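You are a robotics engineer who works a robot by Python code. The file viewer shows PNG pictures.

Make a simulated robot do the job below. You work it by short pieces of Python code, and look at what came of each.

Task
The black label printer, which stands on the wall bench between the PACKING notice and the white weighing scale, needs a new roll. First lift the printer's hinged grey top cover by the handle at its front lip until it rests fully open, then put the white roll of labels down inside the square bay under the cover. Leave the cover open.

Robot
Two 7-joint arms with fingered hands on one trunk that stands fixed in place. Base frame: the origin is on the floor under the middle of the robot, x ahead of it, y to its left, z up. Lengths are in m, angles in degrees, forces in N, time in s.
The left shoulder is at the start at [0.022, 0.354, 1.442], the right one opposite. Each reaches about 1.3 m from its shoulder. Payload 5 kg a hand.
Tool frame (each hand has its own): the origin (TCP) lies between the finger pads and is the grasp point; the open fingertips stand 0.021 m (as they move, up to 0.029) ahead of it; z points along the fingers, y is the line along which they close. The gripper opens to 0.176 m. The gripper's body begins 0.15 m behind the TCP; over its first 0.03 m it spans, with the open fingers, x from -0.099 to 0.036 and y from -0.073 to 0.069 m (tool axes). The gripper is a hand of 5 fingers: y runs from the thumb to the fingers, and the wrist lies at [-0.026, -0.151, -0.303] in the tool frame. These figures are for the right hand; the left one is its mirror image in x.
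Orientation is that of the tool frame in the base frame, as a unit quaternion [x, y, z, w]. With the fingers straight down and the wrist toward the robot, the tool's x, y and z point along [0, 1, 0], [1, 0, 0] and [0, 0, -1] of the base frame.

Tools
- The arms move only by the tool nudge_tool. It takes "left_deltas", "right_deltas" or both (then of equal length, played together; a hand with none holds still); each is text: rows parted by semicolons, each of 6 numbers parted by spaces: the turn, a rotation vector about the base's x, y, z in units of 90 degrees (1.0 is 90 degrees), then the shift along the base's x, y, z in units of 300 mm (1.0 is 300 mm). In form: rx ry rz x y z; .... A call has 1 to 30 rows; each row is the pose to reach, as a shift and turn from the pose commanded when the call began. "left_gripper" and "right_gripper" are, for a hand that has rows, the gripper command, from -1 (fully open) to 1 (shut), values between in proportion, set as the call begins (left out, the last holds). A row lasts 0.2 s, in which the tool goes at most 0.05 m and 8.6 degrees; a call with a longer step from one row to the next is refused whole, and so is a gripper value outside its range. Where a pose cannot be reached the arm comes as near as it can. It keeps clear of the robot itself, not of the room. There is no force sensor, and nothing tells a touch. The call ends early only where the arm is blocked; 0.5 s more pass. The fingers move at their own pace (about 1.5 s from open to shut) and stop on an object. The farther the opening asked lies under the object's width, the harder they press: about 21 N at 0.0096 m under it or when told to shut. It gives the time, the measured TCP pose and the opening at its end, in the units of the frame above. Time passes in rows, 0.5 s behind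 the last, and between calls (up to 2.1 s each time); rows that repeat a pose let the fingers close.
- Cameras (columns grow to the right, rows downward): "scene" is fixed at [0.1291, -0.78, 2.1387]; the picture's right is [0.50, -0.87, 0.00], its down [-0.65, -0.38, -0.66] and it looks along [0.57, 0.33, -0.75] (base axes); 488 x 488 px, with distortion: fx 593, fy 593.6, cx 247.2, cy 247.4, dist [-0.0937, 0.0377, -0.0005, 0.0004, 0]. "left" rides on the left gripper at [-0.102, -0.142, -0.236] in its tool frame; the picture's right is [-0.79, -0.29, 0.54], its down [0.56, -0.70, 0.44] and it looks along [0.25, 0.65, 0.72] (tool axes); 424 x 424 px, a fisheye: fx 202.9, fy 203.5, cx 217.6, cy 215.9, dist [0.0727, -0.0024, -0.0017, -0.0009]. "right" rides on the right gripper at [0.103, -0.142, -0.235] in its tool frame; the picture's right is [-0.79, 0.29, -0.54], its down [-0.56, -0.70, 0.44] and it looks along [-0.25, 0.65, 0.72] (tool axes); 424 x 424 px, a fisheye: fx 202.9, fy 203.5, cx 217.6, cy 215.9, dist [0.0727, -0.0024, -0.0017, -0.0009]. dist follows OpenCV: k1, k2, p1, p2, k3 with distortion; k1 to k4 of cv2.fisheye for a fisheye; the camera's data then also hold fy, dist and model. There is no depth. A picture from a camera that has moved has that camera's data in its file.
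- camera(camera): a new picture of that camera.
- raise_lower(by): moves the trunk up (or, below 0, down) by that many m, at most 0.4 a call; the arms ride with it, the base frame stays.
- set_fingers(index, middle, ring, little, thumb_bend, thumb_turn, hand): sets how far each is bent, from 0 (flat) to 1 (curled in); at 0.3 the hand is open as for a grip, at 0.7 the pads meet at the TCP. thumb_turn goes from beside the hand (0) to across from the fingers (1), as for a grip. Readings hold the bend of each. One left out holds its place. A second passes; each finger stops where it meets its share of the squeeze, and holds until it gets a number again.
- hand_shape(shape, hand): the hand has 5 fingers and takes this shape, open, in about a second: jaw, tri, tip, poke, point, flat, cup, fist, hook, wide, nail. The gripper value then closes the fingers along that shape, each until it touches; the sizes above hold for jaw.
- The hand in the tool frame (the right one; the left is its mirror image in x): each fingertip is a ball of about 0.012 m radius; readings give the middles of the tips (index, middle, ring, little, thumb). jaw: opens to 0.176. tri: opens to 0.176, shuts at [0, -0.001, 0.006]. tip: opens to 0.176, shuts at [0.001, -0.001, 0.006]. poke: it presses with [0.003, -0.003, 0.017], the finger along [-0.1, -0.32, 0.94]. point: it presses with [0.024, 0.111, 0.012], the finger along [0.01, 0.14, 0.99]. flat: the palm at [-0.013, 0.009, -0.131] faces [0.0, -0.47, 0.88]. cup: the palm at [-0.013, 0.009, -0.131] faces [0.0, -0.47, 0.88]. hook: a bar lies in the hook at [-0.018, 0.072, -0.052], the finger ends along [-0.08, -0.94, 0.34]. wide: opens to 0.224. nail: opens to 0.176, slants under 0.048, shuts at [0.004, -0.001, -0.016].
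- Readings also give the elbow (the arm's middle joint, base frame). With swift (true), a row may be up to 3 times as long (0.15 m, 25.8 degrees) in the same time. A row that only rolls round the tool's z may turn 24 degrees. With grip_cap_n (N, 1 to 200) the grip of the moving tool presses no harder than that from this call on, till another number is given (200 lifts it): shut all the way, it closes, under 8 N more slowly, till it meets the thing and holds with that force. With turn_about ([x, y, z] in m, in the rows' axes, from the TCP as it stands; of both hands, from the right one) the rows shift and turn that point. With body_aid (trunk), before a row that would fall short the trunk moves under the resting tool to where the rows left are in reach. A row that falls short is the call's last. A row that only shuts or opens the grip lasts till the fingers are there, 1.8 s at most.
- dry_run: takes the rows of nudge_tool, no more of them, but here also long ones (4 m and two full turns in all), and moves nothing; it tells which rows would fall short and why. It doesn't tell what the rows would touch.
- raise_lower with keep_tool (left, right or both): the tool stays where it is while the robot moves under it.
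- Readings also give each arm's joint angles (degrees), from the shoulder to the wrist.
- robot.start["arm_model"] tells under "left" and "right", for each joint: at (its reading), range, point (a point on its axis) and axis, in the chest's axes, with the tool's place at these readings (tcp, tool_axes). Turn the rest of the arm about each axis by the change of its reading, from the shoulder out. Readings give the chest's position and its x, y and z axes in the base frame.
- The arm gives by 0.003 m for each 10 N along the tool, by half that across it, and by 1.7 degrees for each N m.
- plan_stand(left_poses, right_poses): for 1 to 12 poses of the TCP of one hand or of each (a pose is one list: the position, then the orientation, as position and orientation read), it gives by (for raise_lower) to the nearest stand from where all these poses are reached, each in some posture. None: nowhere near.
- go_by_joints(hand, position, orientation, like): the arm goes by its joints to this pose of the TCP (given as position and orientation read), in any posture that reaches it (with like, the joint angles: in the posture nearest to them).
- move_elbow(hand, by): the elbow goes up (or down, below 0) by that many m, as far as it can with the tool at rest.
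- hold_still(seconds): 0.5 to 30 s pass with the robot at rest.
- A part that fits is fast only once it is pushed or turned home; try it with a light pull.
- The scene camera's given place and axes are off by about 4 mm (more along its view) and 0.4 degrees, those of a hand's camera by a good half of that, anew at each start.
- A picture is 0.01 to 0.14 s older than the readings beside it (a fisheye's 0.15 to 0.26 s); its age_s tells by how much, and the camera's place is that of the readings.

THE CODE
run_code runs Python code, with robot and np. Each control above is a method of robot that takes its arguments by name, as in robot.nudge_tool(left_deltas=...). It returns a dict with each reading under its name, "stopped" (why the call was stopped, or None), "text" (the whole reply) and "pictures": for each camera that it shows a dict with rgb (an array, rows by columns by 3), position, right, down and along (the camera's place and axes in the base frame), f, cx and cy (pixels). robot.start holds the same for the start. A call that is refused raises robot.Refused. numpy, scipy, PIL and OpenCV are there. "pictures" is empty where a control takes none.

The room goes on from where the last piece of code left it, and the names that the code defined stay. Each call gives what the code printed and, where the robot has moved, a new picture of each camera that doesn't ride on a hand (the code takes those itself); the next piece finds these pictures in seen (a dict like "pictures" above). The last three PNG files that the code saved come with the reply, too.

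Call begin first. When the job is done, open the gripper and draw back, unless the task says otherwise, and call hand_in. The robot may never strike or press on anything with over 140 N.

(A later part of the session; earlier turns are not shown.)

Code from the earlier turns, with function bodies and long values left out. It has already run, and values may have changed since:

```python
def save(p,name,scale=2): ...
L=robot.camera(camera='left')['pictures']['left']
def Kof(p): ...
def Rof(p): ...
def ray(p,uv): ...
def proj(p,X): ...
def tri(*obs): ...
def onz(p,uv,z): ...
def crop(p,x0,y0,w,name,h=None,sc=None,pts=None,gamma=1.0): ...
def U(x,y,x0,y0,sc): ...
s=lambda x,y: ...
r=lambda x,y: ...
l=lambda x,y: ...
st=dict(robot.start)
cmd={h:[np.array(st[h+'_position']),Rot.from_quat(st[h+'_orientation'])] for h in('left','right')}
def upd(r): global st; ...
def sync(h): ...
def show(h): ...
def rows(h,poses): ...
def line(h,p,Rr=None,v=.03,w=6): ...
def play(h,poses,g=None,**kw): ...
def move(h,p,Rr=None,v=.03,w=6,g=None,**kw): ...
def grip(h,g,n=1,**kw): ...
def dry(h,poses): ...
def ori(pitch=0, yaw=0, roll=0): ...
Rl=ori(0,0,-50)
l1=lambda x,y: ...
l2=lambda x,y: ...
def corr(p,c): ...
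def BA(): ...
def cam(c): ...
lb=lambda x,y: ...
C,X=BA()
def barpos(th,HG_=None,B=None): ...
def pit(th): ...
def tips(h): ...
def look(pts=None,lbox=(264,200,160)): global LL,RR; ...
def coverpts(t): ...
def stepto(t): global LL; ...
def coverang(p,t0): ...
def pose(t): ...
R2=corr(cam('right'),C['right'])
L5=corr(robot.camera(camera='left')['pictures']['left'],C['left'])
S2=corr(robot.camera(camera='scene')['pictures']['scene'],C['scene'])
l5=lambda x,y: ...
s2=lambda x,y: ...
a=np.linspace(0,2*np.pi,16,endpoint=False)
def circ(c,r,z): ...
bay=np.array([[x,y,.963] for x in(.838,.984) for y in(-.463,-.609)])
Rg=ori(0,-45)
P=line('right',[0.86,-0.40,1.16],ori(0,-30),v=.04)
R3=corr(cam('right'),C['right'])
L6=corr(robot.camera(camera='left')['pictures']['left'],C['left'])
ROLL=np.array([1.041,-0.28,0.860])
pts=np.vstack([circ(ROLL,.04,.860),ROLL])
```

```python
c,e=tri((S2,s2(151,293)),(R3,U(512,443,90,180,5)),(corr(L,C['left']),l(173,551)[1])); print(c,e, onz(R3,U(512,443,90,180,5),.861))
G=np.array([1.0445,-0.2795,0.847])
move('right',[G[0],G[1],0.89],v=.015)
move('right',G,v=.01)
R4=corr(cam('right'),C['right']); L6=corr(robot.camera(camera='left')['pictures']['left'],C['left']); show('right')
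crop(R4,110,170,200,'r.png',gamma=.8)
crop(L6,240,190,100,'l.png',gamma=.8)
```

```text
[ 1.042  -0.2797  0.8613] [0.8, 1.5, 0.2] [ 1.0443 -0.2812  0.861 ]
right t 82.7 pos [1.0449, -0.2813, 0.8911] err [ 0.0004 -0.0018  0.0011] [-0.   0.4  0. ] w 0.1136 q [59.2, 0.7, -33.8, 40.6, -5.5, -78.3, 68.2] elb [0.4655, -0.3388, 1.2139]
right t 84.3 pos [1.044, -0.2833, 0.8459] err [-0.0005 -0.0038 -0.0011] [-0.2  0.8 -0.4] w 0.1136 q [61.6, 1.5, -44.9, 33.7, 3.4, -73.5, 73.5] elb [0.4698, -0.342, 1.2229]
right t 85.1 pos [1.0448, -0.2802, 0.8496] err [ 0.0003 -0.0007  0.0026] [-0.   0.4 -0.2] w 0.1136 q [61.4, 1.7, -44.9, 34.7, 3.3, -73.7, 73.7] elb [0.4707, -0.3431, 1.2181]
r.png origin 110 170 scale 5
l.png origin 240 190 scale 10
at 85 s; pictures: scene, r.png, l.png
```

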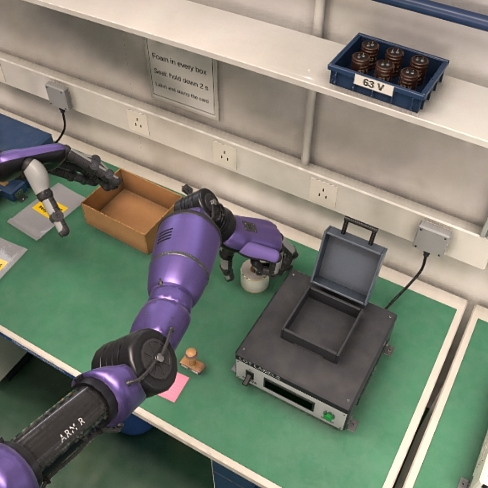

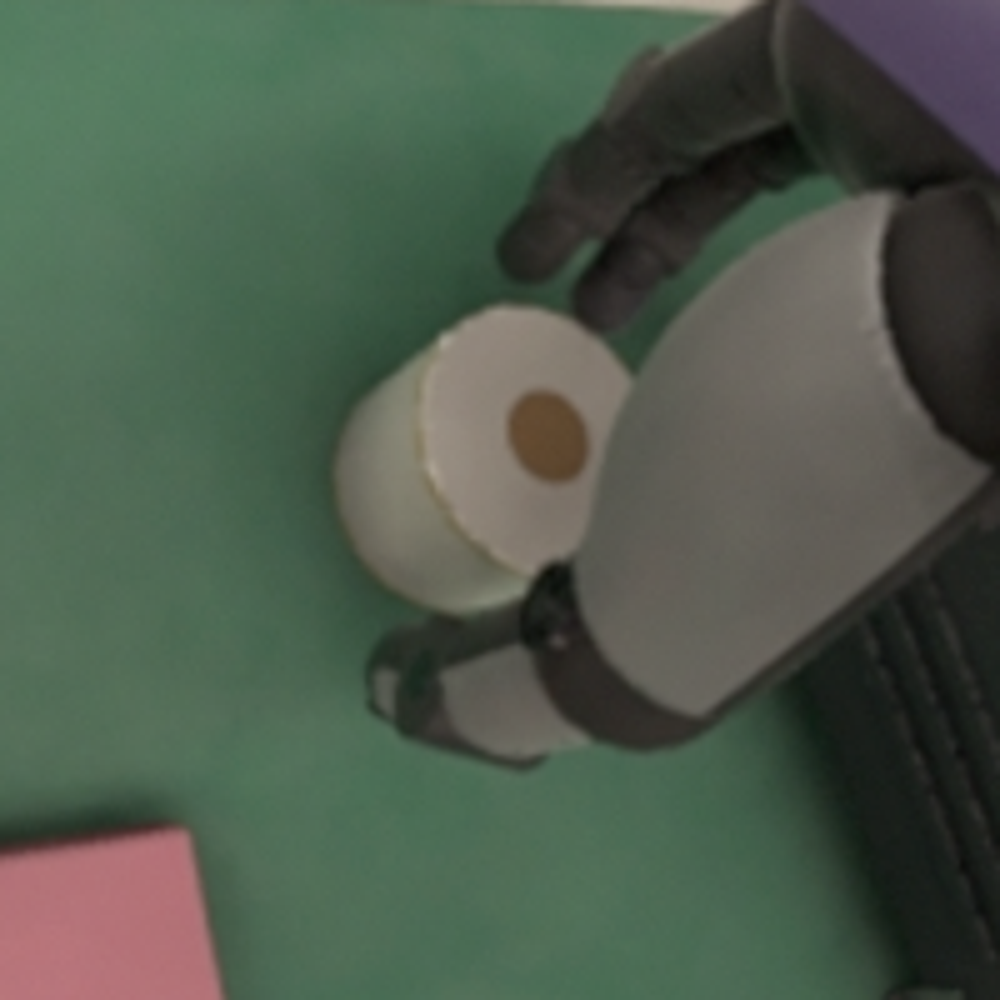

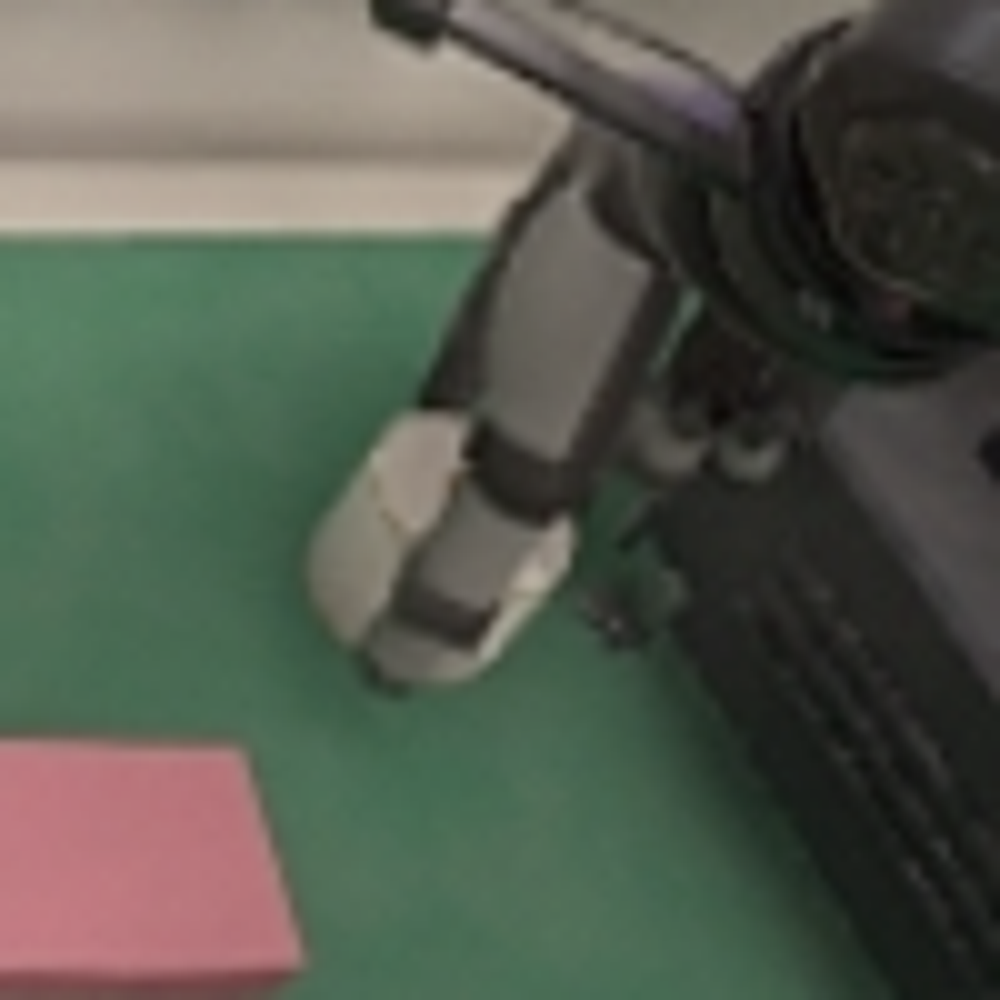

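```python
print(onz(R4,U(547,436,110,170,5),.861))
sync('right'); move('right',[1.044,-0.2800,0.8465],Rg)
grip('right',1,grip_cap_n=16); upd(robot.hold_still(seconds=.6)); show('right')
print(st['right_fingertips']); ZG=st['right_position'][2]
R5=corr(robot.camera(camera='right')['pictures']['right'],C['right'])
p,Rr=cmd['right']
move('right',p+[0,0,0.05],v=.008)
R6=corr(cam('right'),C['right']); L7=corr(robot.camera(camera='left')['pictures']['left'],C['left']); show('right'); print(st['right_fingertips'])
crop(R5,110,170,200,'r0.png',gamma=.8)
crop(R6,110,170,200,'r.png',gamma=.8)
crop(L7,240,180,100,'l.png',gamma=.8)
```

```text
[ 1.0432 -0.2797  0.861 ]
right t 85.8 pos [1.0437, -0.2804, 0.845] err [-0.0003 -0.0004 -0.0015] [ 0.1  0.4 -0.2] w 0.1136 q [61.2, 1.6, -44.9, 34.2, 3.2, -73.2, 73.8] elb [0.4752, -0.3421, 1.219]
right t 88.6 pos [1.045, -0.2801, 0.8448] err [ 0.001  -0.0001 -0.0017] [ 0.1  0.4 -0.2] w 0.0678 q [61.4, 1.4, -44.8, 33.8, 3.2, -73.1, 73.8] elb [0.4686, -0.3396, 1.22]
right t 89.2 pos [1.045, -0.2806, 0.845] err [ 0.001  -0.0006 -0.0015] [-0.   0.4 -0.2] w 0.0678 q [61.4, 1.4, -44.9, 33.8, 3.2, -73.1, 73.8] elb [0.4686, -0.3396, 1.22]
[[0.015, 0.0439, 0.0063], [-0.0147, 0.0463, 0.0074], [-0.0441, -0.0082, -0.1133], [-0.0643, -0.0104, -0.1228], [0.0004, -0.0508, 0.0052]]
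right t 91.7 pos [1.0426, -0.2801, 0.8941] err [-0.0014 -0.0001 -0.0024] [0.1 0.  0.1] w 0.0677 q [61.0, 4.0, -43.7, 42.6, 3.5, -79.4, 72.2] elb [0.4697, -0.3627, 1.2189]
right t 92.5 pos [1.0427, -0.28, 0.8946] err [-0.0013  0.     -0.0019] [0.1 0.  0.1] w 0.0677 q [61.1, 4.0, -43.7, 42.6, 3.5, -79.4, 72.1] elb [0.4703, -0.3646, 1.217]
[[0.015, 0.0439, 0.0063], [-0.0147, 0.0463, 0.0074], [-0.0444, -0.0072, -0.115], [-0.0643, -0.0104, -0.1228], [0.0004, -0.0508, 0.0052]]
r0.png origin 110 170 scale 5
r.png origin 110 170 scale 5
l.png origin 240 180 scale 10
at 93 s; pictures: scene, r0.png, r.png, l.png
```

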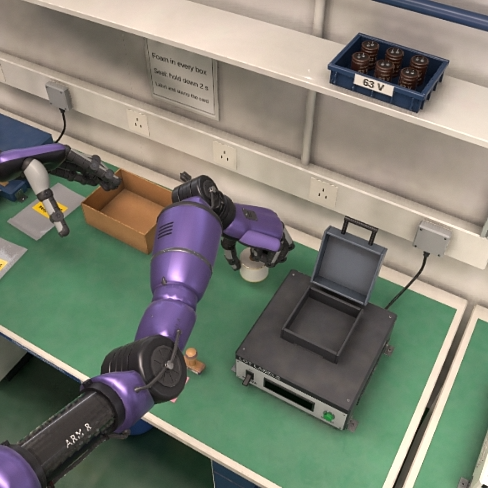

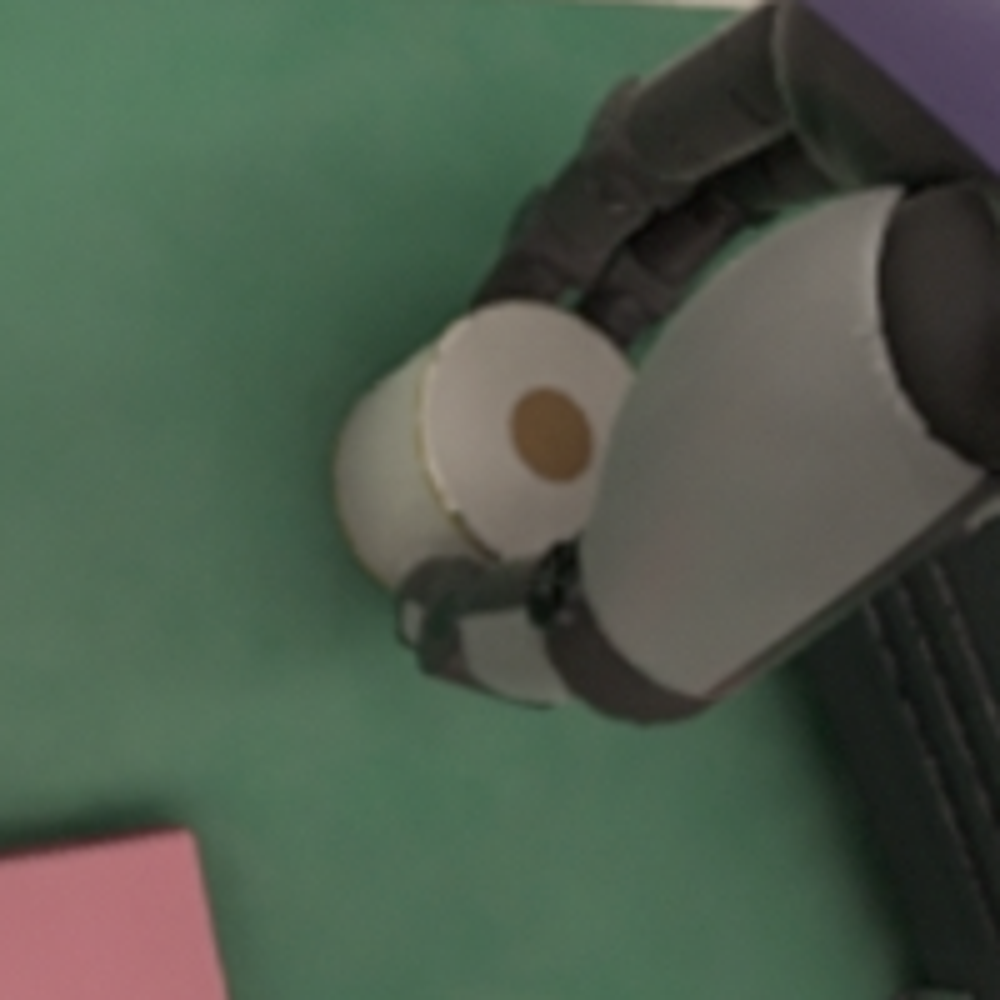

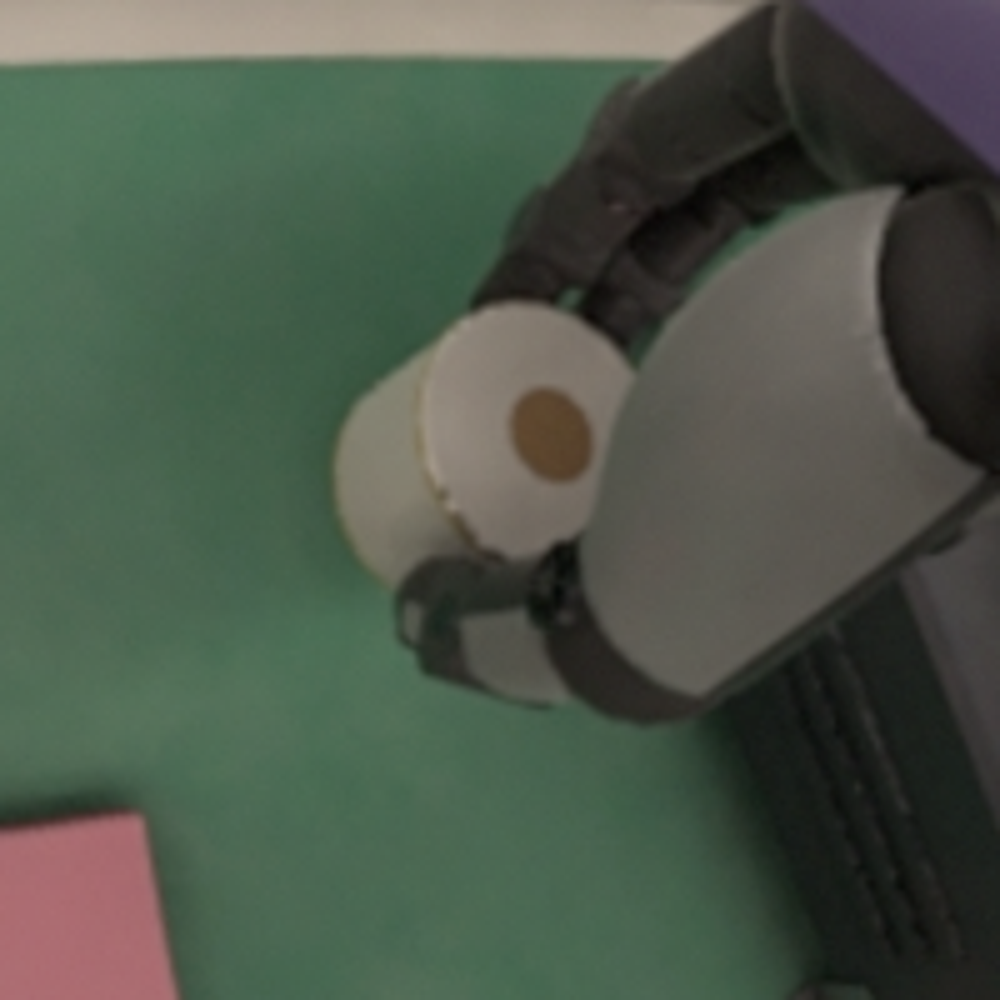

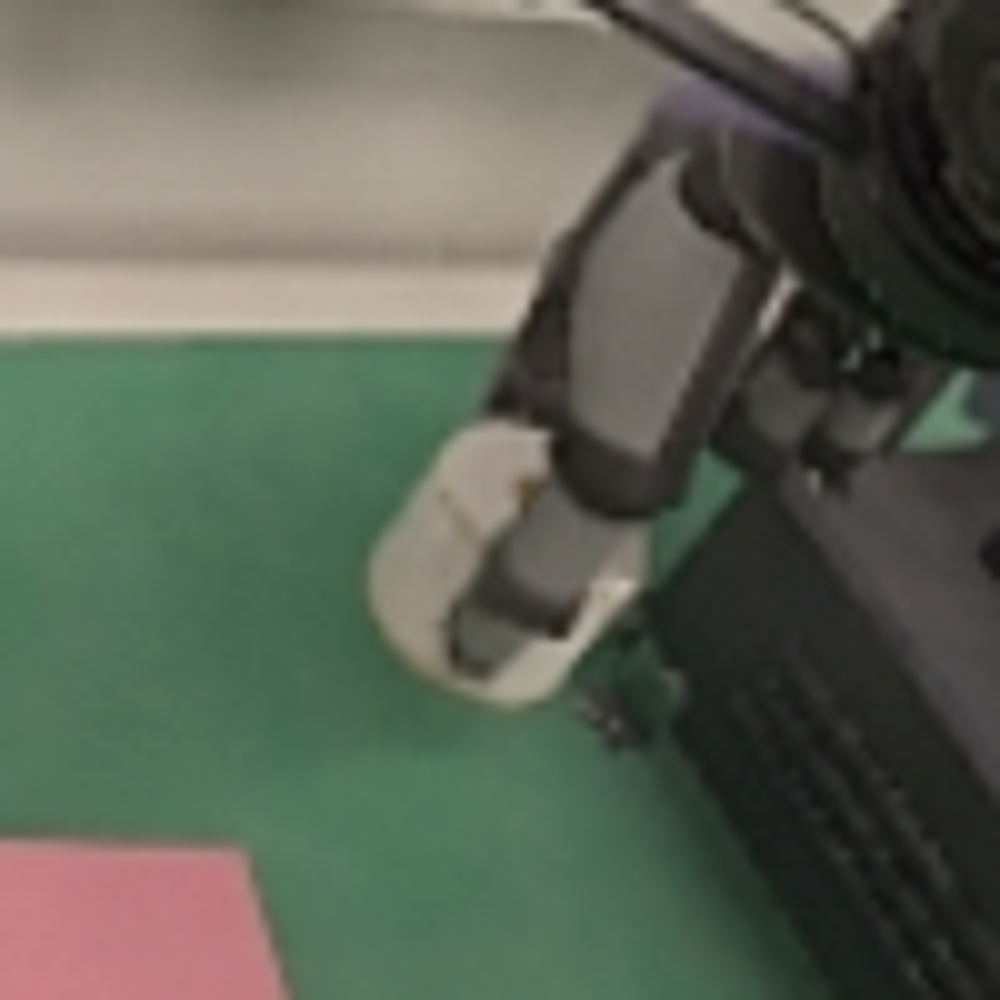

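```python
move('right',[1.02,-0.28,1.05],v=.02)
move('right',[0.908,-0.33,1.06],v=.025)
move('right',[0.9125,-0.537,1.05],v=.025)
move('left',[0.90,-0.14,1.04],Rl,v=.035)
def look2(pts=None):
    global RR,LL
    RR=corr(cam('right'),C['right']); LL=corr(robot.camera(camera='left')['pictures']['left'],C['left']); show('right'); print(st['right_fingertips'])
    crop(RR,90,160,220,'r.png',gamma=.6,pts=pts)
    q=proj(LL,[0.9125,-0.537,0.99])[0].astype(int)
    crop(LL,q[0]-55,q[1]-55,110,'l.png',gamma=.6,pts=pts)
bayi=np.array([[x,y,.963] for x in(.845,.980) for y in(-.470,-.605)])
look2(bayi)
```

```text
right t 94.9 pos [1.018, -0.2789, 1.0468] err [-0.002   0.0011 -0.0032] [ 0.1 -0.2  0.1] w 0.0677 q [64.3, 8.6, -42.4, 59.6, 6.9, -95.9, 68.9] elb [0.4769, -0.4062, 1.246]
right t 96.4 pos [0.9086, -0.3271, 1.0574] err [ 0.0006  0.0029 -0.0026] [ 0.2 -0.9  0.2] w 0.0673 q [53.8, 19.3, -39.5, 87.0, 8.3, -108.0, 70.3] elb [0.4218, -0.4971, 1.1802]
right t 98.6 pos [0.9127, -0.537, 1.0477] err [ 0.0002  0.     -0.0023] [0.6 0.1 0.3] w 0.0673 q [50.5, 33.3, -31.6, 85.4, 15.9, -98.2, 60.4] elb [0.3712, -0.6128, 1.1918]
left t 100.6 pos [0.8969, -0.1365, 1.0409] err [-0.0031  0.0035  0.0009] [ 0.2  0.2 -0.2] w 0.1759 q [68.8, 20.2, -82.8, 81.1, 43.5, -30.3, 93.4] elb [0.4703, 0.4928, 1.2686]
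right t 101.4 pos [0.9121, -0.5372, 1.0489] err [-0.0004 -0.0002 -0.0011] [ 0.  -0.1  0. ] w 0.0673 q [50.4, 33.2, -31.9, 85.6, 15.4, -98.3, 60.6] elb [0.3689, -0.6112, 1.192]
[[0.015, 0.0439, 0.0063], [-0.0147, 0.0463, 0.0074], [-0.0444, -0.0072, -0.115], [-0.0643, -0.0104, -0.1228], [0.0004, -0.0508, 0.0052]]
r.png origin 90 160 scale 4
l.png origin 294 189 scale 9
at 101 s; pictures: scene, r.png, l.png
```

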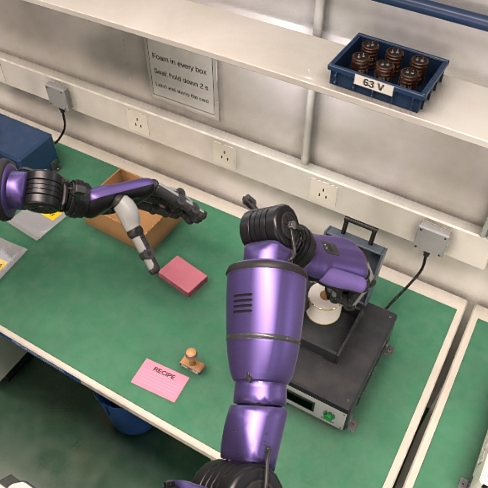

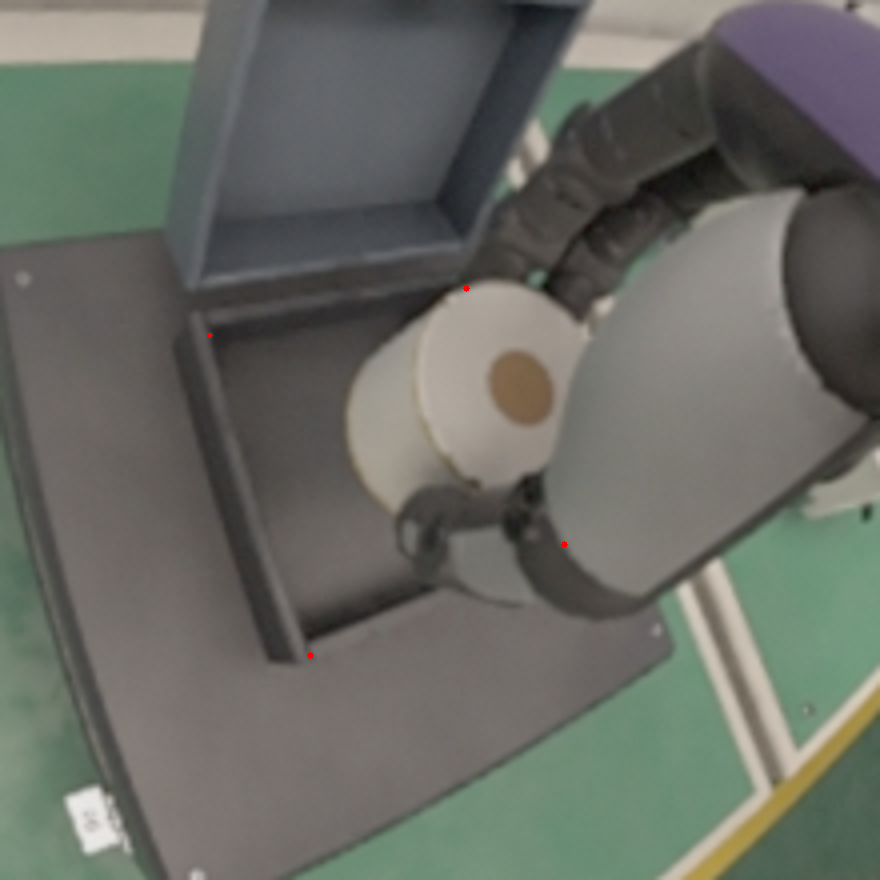

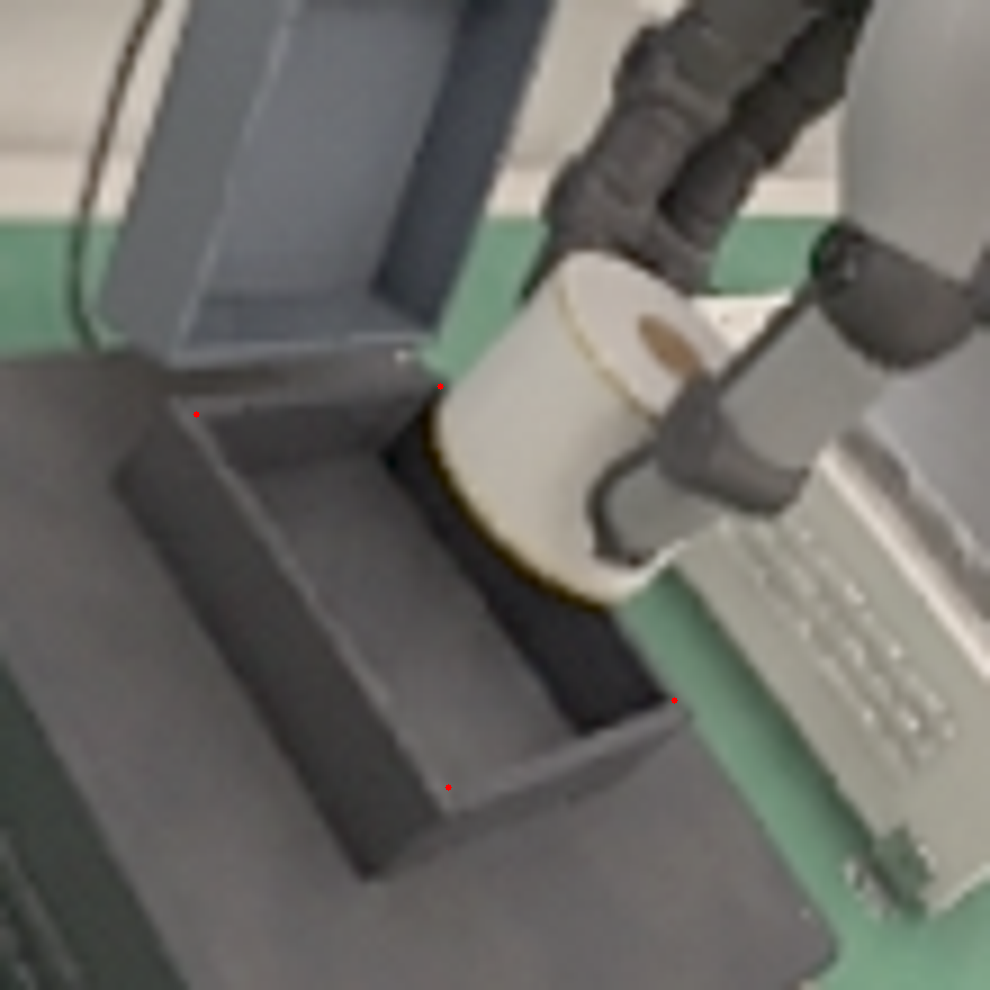

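```python
sync('right')
move('right',[0.9135,-0.5375,0.982],Rg,v=.008)
look2(bayi)
```

```text
right t 103.5 pos [0.9139, -0.538, 0.9817] err [ 0.0004 -0.0005 -0.0003] [0.1 0.  0. ] w 0.0673 q [46.9, 32.9, -33.0, 83.2, 14.2, -92.9, 62.6] elb [0.3555, -0.6092, 1.167]
right t 104.3 pos [0.9136, -0.5379, 0.982] err [ 0.0001 -0.0004  0.    ] [ 0.  -0.1  0. ] w 0.0673 q [46.9, 33.0, -33.1, 83.3, 14.1, -92.9, 62.6] elb [0.3555, -0.6092, 1.167]
[[0.015, 0.0439, 0.0063], [-0.0147, 0.0463, 0.0074], [-0.0444, -0.0072, -0.115], [-0.0643, -0.0104, -0.1228], [0.0004, -0.0508, 0.0052]]
r.png origin 90 160 scale 4
l.png origin 294 189 scale 9
at 104 s; pictures: scene, r.png, l.png
```

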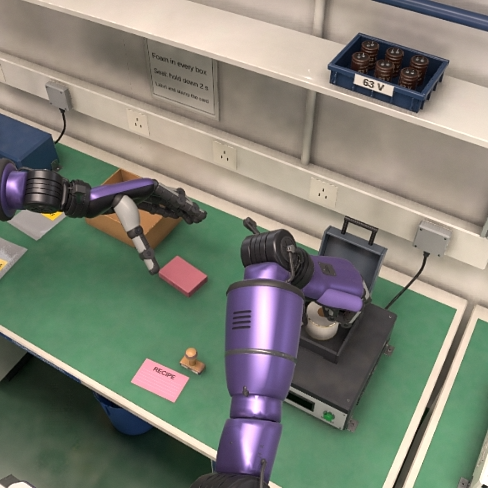

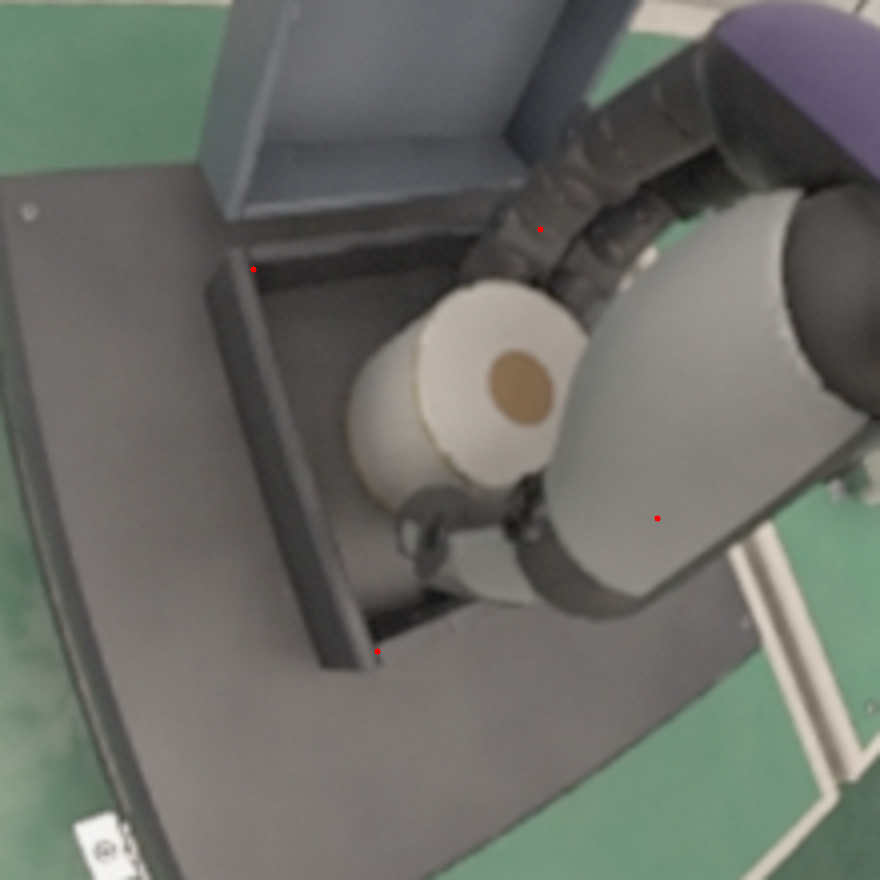

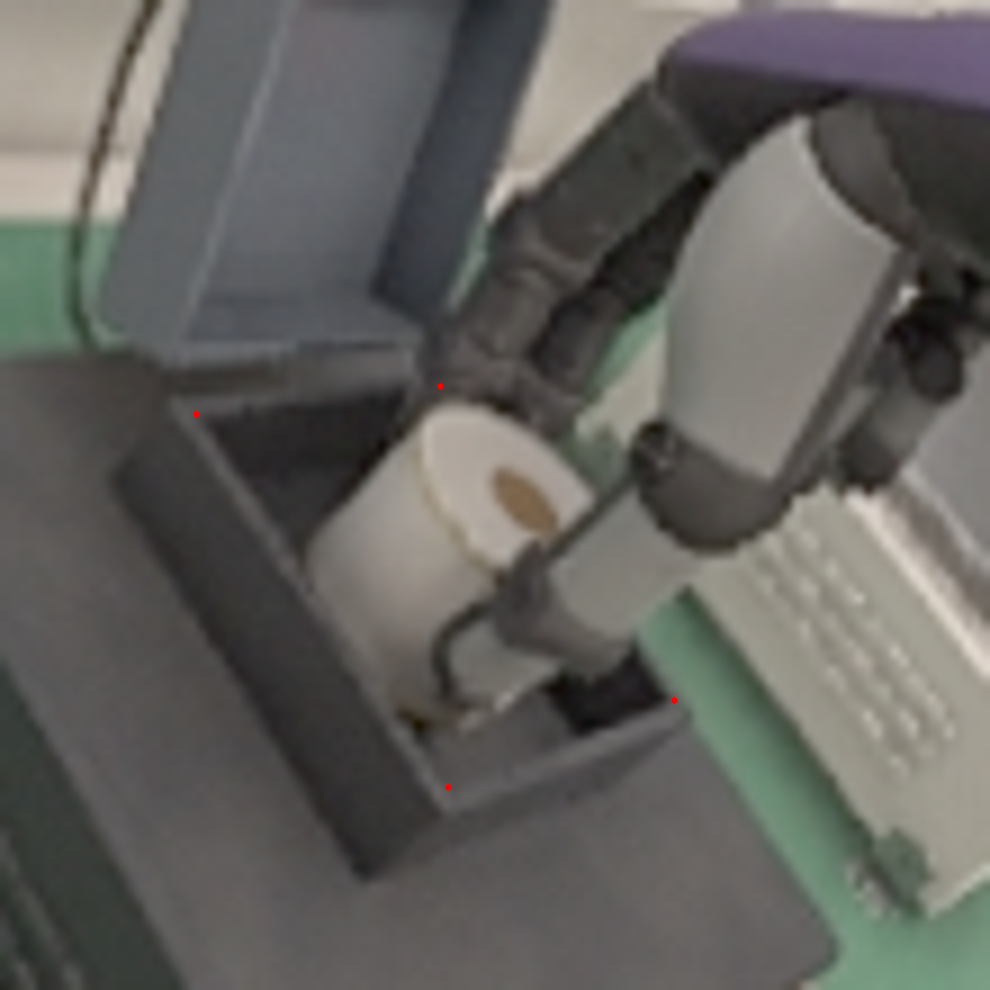

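```python
def core(p):
    a=p['rgb'][240:275,203:238].astype(float); m=(a[...,0]>1.5*a[...,2]+5)&(a[...,0]>50)
    ys,xs=np.nonzero(m); return np.array([xs.mean(),ys.mean()]).round(2)
c0=core(RR); print(c0)
for z in (0.976,0.973,0.971,0.969,0.967,0.965,0.963):
    play('right',[(np.array([0.9135,-0.5375,z]),Rg)]*3)
    pz=robot.camera(camera='right')['pictures']['right']; c=core(pz)
    print('  ',z,c-c0,np.array(st['right_fingertips'])[[0,1,4]].ravel())
    if st['right_position'][2]-z>0.002 or np.linalg.norm(c-c0)>0.5: break
look2(bayi)
```

```text
[16.91 16.52]
right t 105.2 pos [0.9136, -0.5374, 0.977] err [0.0001 0.0001 0.001 ] [ 0.  -0.1  0. ] w 0.0673 q [46.5, 32.9, -33.1, 83.1, 13.9, -92.5, 62.8] elb [0.3565, -0.6055, 1.1647]
   0.976 [0.03 0.01] [ 0.015   0.0439  0.0063 -0.0147  0.0463  0.0074  0.0004 -0.0508  0.0052]
right t 105.9 pos [0.9132, -0.5376, 0.9731] err [-0.0003 -0.0001  0.0001] [ 0.  -0.1  0. ] w 0.0673 q [46.4, 32.8, -33.1, 82.8, 13.8, -92.2, 62.8] elb [0.3511, -0.6069, 1.165]
   0.973 [-0.02  0.06] [ 0.015   0.0439  0.0063 -0.0147  0.0463  0.0074  0.0004 -0.0508  0.0052]
right t 106.5 pos [0.9146, -0.5387, 0.9702] err [ 0.0011 -0.0012 -0.0008] [ 0.  -0.1  0. ] w 0.0673 q [46.2, 32.7, -33.2, 82.7, 13.7, -91.9, 62.9] elb [0.354, -0.6071, 1.163]
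   0.971 [-0.02  0.03] [ 0.015   0.0439  0.0063 -0.0147  0.0463  0.0074  0.0004 -0.0508  0.0052]
right t 107.2 pos [0.9133, -0.5377, 0.9685] err [-0.0002 -0.0002 -0.0005] [ 0.  -0.1  0. ] w 0.0673 q [46.2, 32.7, -33.2, 82.7, 13.7, -91.9, 62.9] elb [0.3534, -0.6091, 1.1622]
   0.969 [-0.03  0.13] [ 0.015   0.0439  0.0063 -0.0147  0.0463  0.0074  0.0004 -0.0508  0.0052]
right t 107.9 pos [0.9141, -0.5379, 0.9685] err [ 0.0006 -0.0004  0.0015] [ 0.  -0.1  0. ] w 0.0673 q [46.2, 32.7, -33.2, 82.6, 13.6, -91.8, 62.9] elb [0.3534, -0.6091, 1.1622]
   0.967 [0.04 0.08] [ 0.015   0.0439  0.0063 -0.0147  0.0463  0.0074  0.0004 -0.0508  0.0052]
right t 108.6 pos [0.9142, -0.5378, 0.9683] err [ 0.0007 -0.0003  0.0033] [ 0.  -0.1  0. ] w 0.0674 q [46.1, 32.6, -33.2, 82.6, 13.6, -91.8, 63.0] elb [0.352, -0.6082, 1.1623]
   0.965 [ 0.1  -0.05] [ 0.015   0.0439  0.0063 -0.0147  0.0468  0.0072  0.0004 -0.0508  0.0052]
right t 109.4 pos [0.9142, -0.5378, 0.9683] err [ 0.0007 -0.0003  0.0033] [ 0.  -0.1  0. ] w 0.0674 q [46.1, 32.6, -33.2, 82.6, 13.6, -91.8, 63.0] elb [0.352, -0.6082, 1.1623]
[[0.015, 0.0439, 0.0063], [-0.0147, 0.0468, 0.0072], [-0.0444, -0.0072, -0.115], [-0.0643, -0.0104, -0.1228], [0.0004, -0.0508, 0.0052]]
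r.png origin 90 160 scale 4
l.png origin 294 189 scale 9
at 109 s; pictures: scene, r.png, l.png
```

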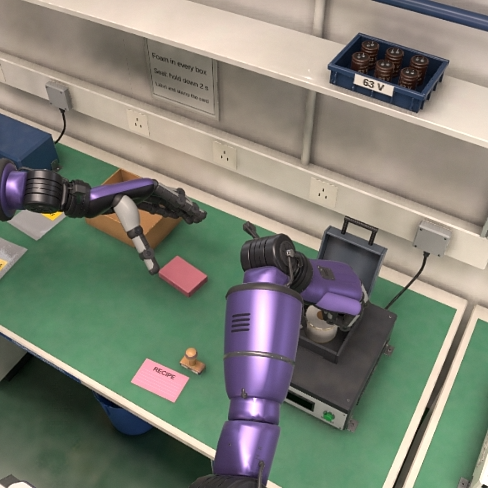

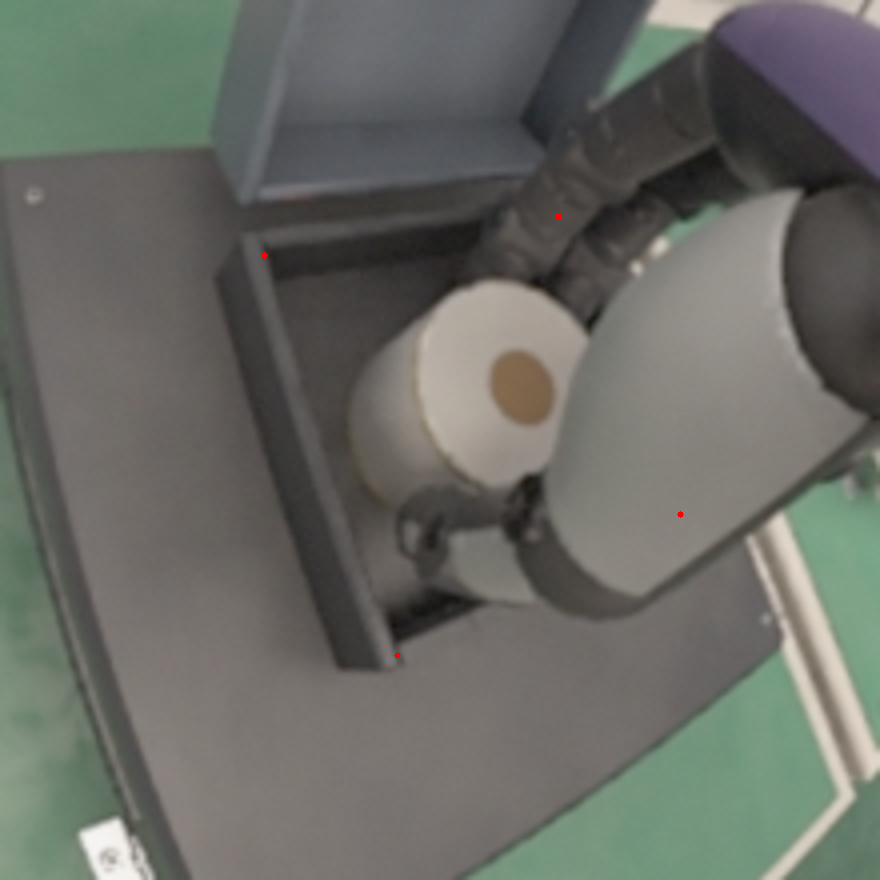

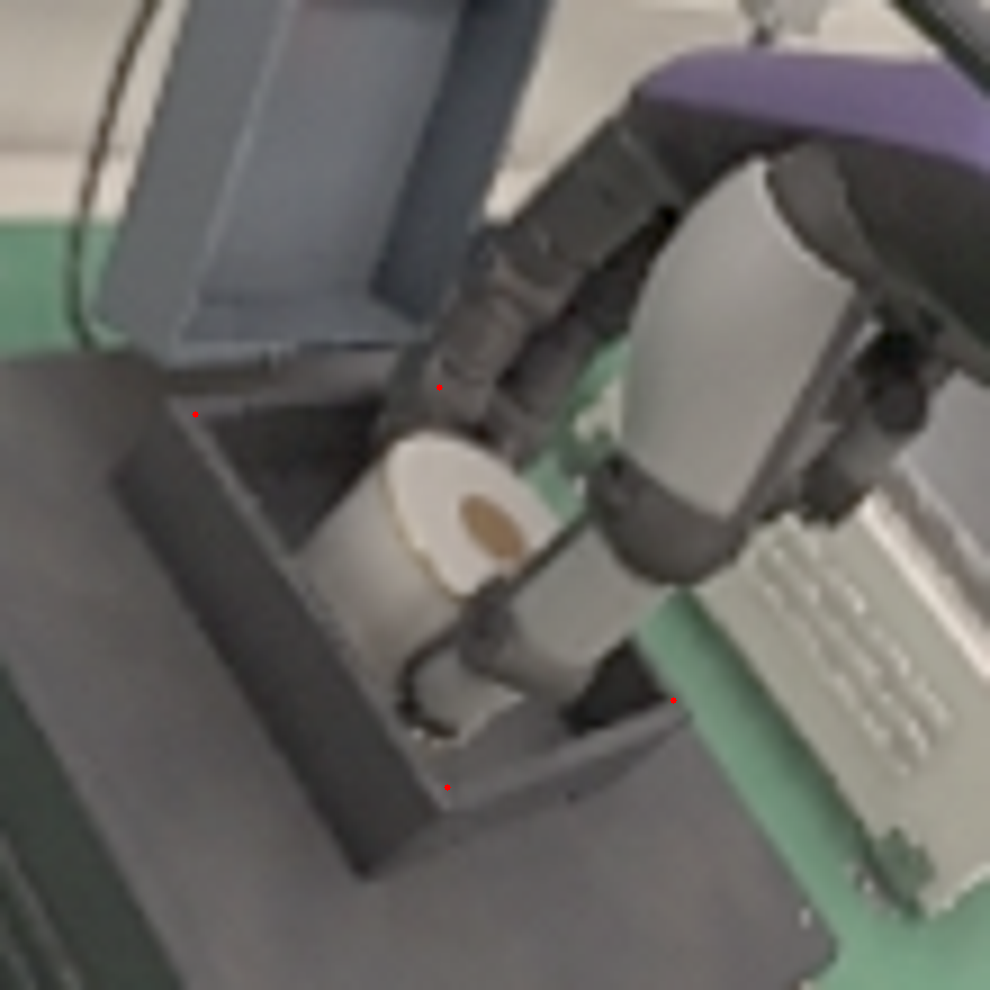

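```python
play('right',[(np.array([0.9130,-0.5370,0.968]),Rg)]*2)
grip('right',0.02); upd(robot.hold_still(seconds=.6)); show('right'); print(st['right_fingertips'])
if st['right_width']>0.08:
    p,Rr=cmd['right']
    move('right',p+[0,0,0.07],v=.008)
look2()
```

```text
right t 110.1 pos [0.9132, -0.5376, 0.9677] err [ 0.0002 -0.0006 -0.0003] [0. 0. 0.] w 0.0673 q [46.1, 32.7, -33.2, 82.8, 13.5, -91.9, 63.0] elb [0.3513, -0.6073, 1.1598]
right t 111.6 pos [0.9133, -0.5374, 0.9675] err [ 0.0003 -0.0004 -0.0005] [ 0.1 -0.1  0. ] w 0.0868 q [46.1, 32.7, -33.1, 82.8, 13.6, -91.9, 63.0] elb [0.3533, -0.6041, 1.1583]
right t 112.2 pos [0.9134, -0.5374, 0.9675] err [ 0.0004 -0.0004 -0.0005] [ 0.1 -0.1  0. ] w 0.0868 q [46.1, 32.7, -33.1, 82.8, 13.6, -91.9, 63.0] elb [0.3522, -0.6085, 1.163]
[[0.0149, 0.0565, 0.0064], [-0.0152, 0.055, 0.0068], [-0.0442, -0.0137, -0.097], [-0.0629, -0.0139, -0.1082], [-0.0017, -0.0578, 0.0048]]
right t 114.5 pos [0.9145, -0.5371, 1.0377] err [ 0.0015 -0.0001 -0.0003] [ 0.1 -0.1  0. ] w 0.0868 q [49.9, 33.2, -32.2, 85.0, 15.3, -97.3, 61.0] elb [0.3653, -0.6098, 1.1867]
right t 115.3 pos [0.9146, -0.5371, 1.0377] err [ 0.0016 -0.0001 -0.0003] [ 0.1 -0.1  0. ] w 0.0868 q [49.9, 33.2, -32.2, 85.0, 15.3, -97.3, 61.0] elb [0.3653, -0.6098, 1.1867]
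[[0.0149, 0.0565, 0.0064], [-0.0152, 0.055, 0.0068], [-0.0442, -0.0137, -0.097], [-0.0629, -0.0139, -0.1082], [-0.0001, -0.0583, 0.0046]]
r.png origin 90 160 scale 4
l.png origin 294 189 scale 9
at 115 s; pictures: scene, r.png, l.png
```

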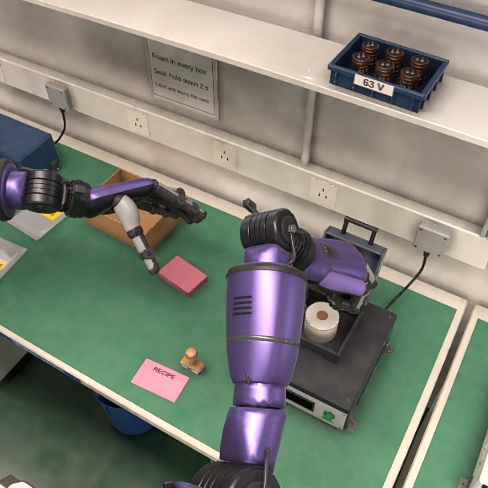

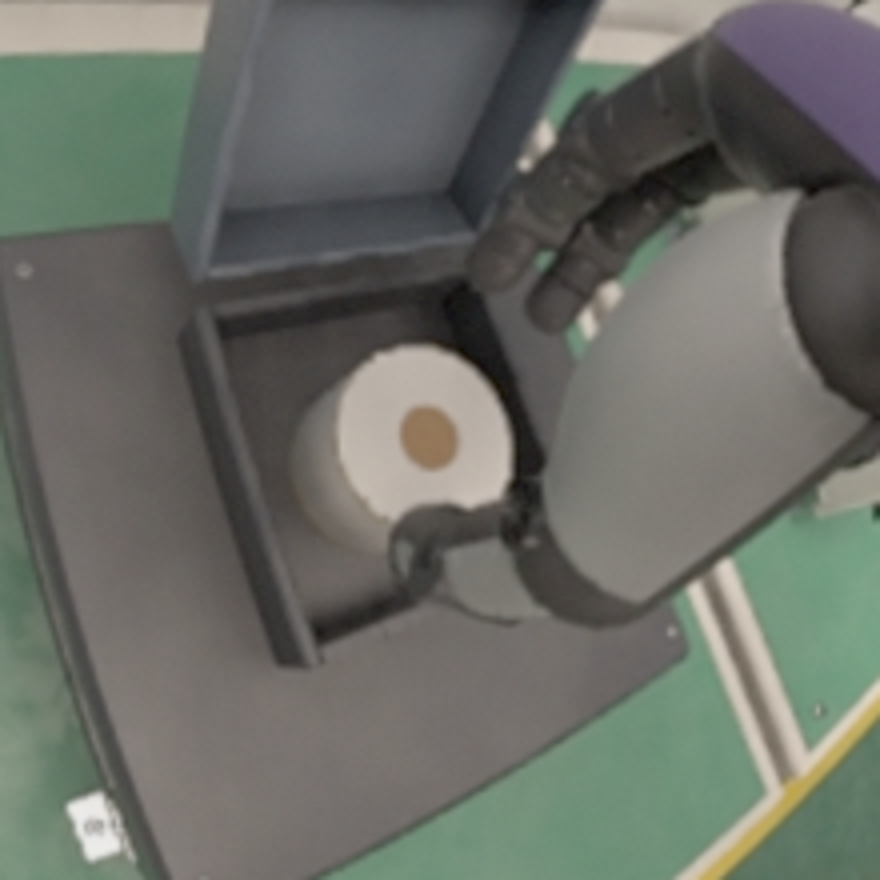

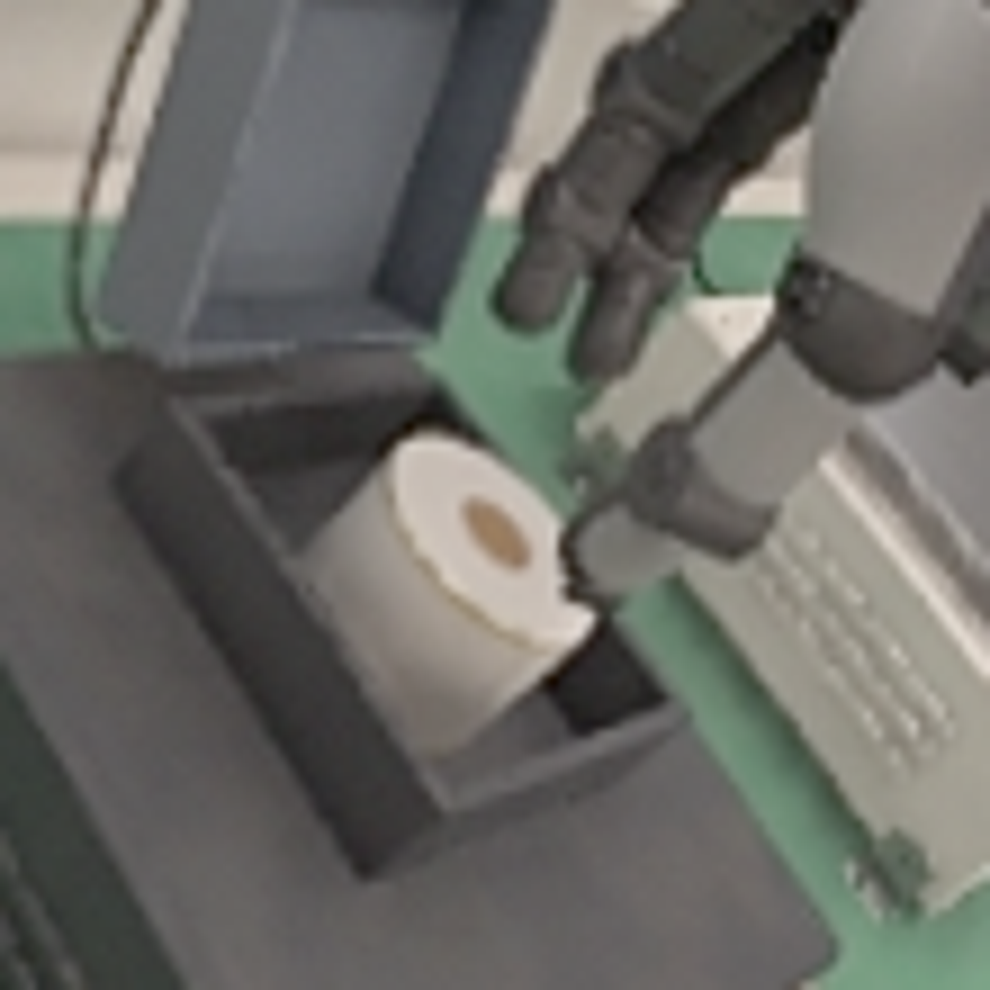

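```python
move('right',[0.84,-0.55,1.13],v=.025)
move('right',[0.60,-0.72,1.18],ori(15,-10),v=.035,g=-1)
LL=corr(cam('left'),C['left']); print('cover angle',coverang(LL,111))
move('left',[0.82,0.02,1.18],ori(0,0,-20),v=.035)
upd(robot.hold_still(seconds=2))
S9=robot.camera(camera='scene')['pictures']['scene']; R9=robot.camera(camera='right')['pictures']['right']
crop(S9,215,200,200,'s.png',gamma=.8); save(R9,'r.png')
```

```text
right t 116.7 pos [0.8409, -0.5493, 1.1304] err [0.0009 0.0007 0.0004] [ 0.  -0.6  0.2] w 0.086 q [49.4, 38.8, -27.9, 99.4, 19.8, -108.7, 60.8] elb [0.3473, -0.652, 1.2038]
right t 119.2 pos [0.6037, -0.7209, 1.1807] err [ 0.0037 -0.0009  0.0007] [ 0.4 -1.4  0.7] w 0.1692 q [-11.7, 51.7, 39.8, 128.4, 51.3, -78.0, 18.3] elb [-0.0128, -0.7596, 1.1516]
cover angle 111.0
left t 125.0 pos [0.8153, 0.0214, 1.1801] err [-0.0047  0.0014  0.0001] [-0.2 -0.3 -0.1] w 0.176 q [93.1, 30.8, -89.6, 103.4, 58.3, -64.4, 86.8] elb [0.4716, 0.578, 1.4526]
s.png origin 215 200 scale 5
at 127 s; pictures: scene, s.png, r.png
```

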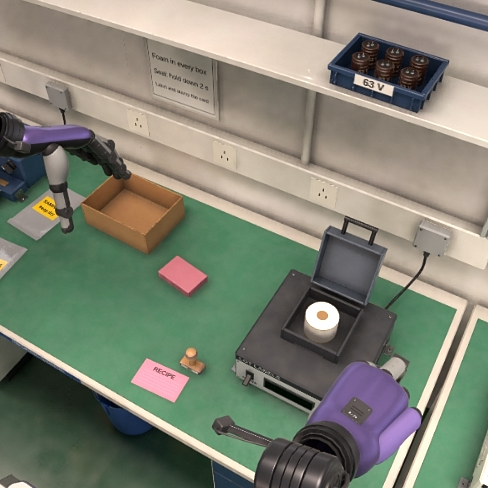

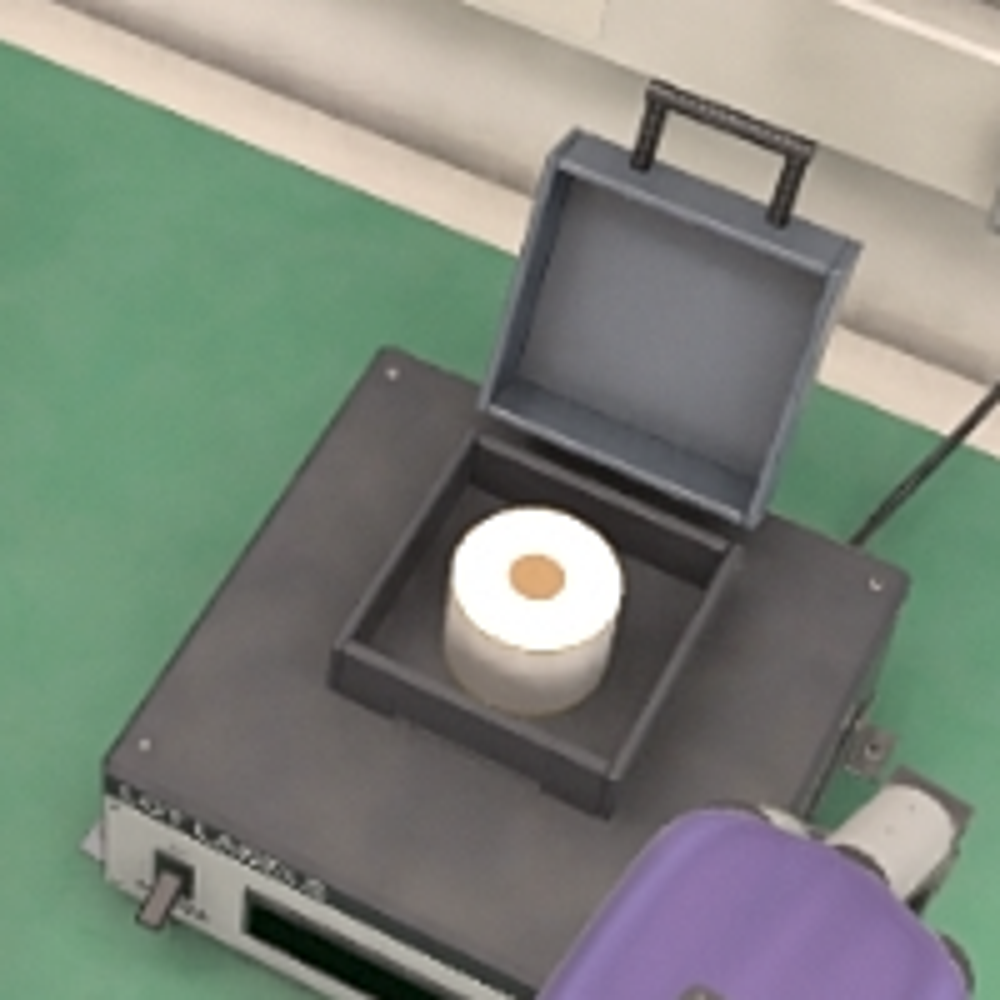

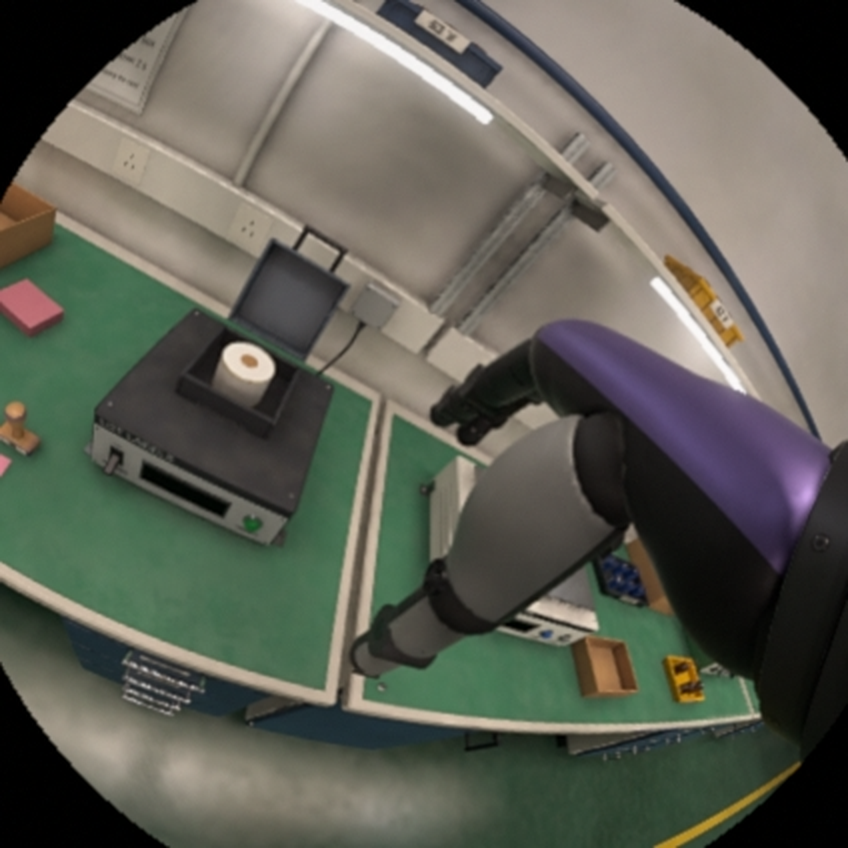

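Request:
hand_in()

```text
Handed in.
```

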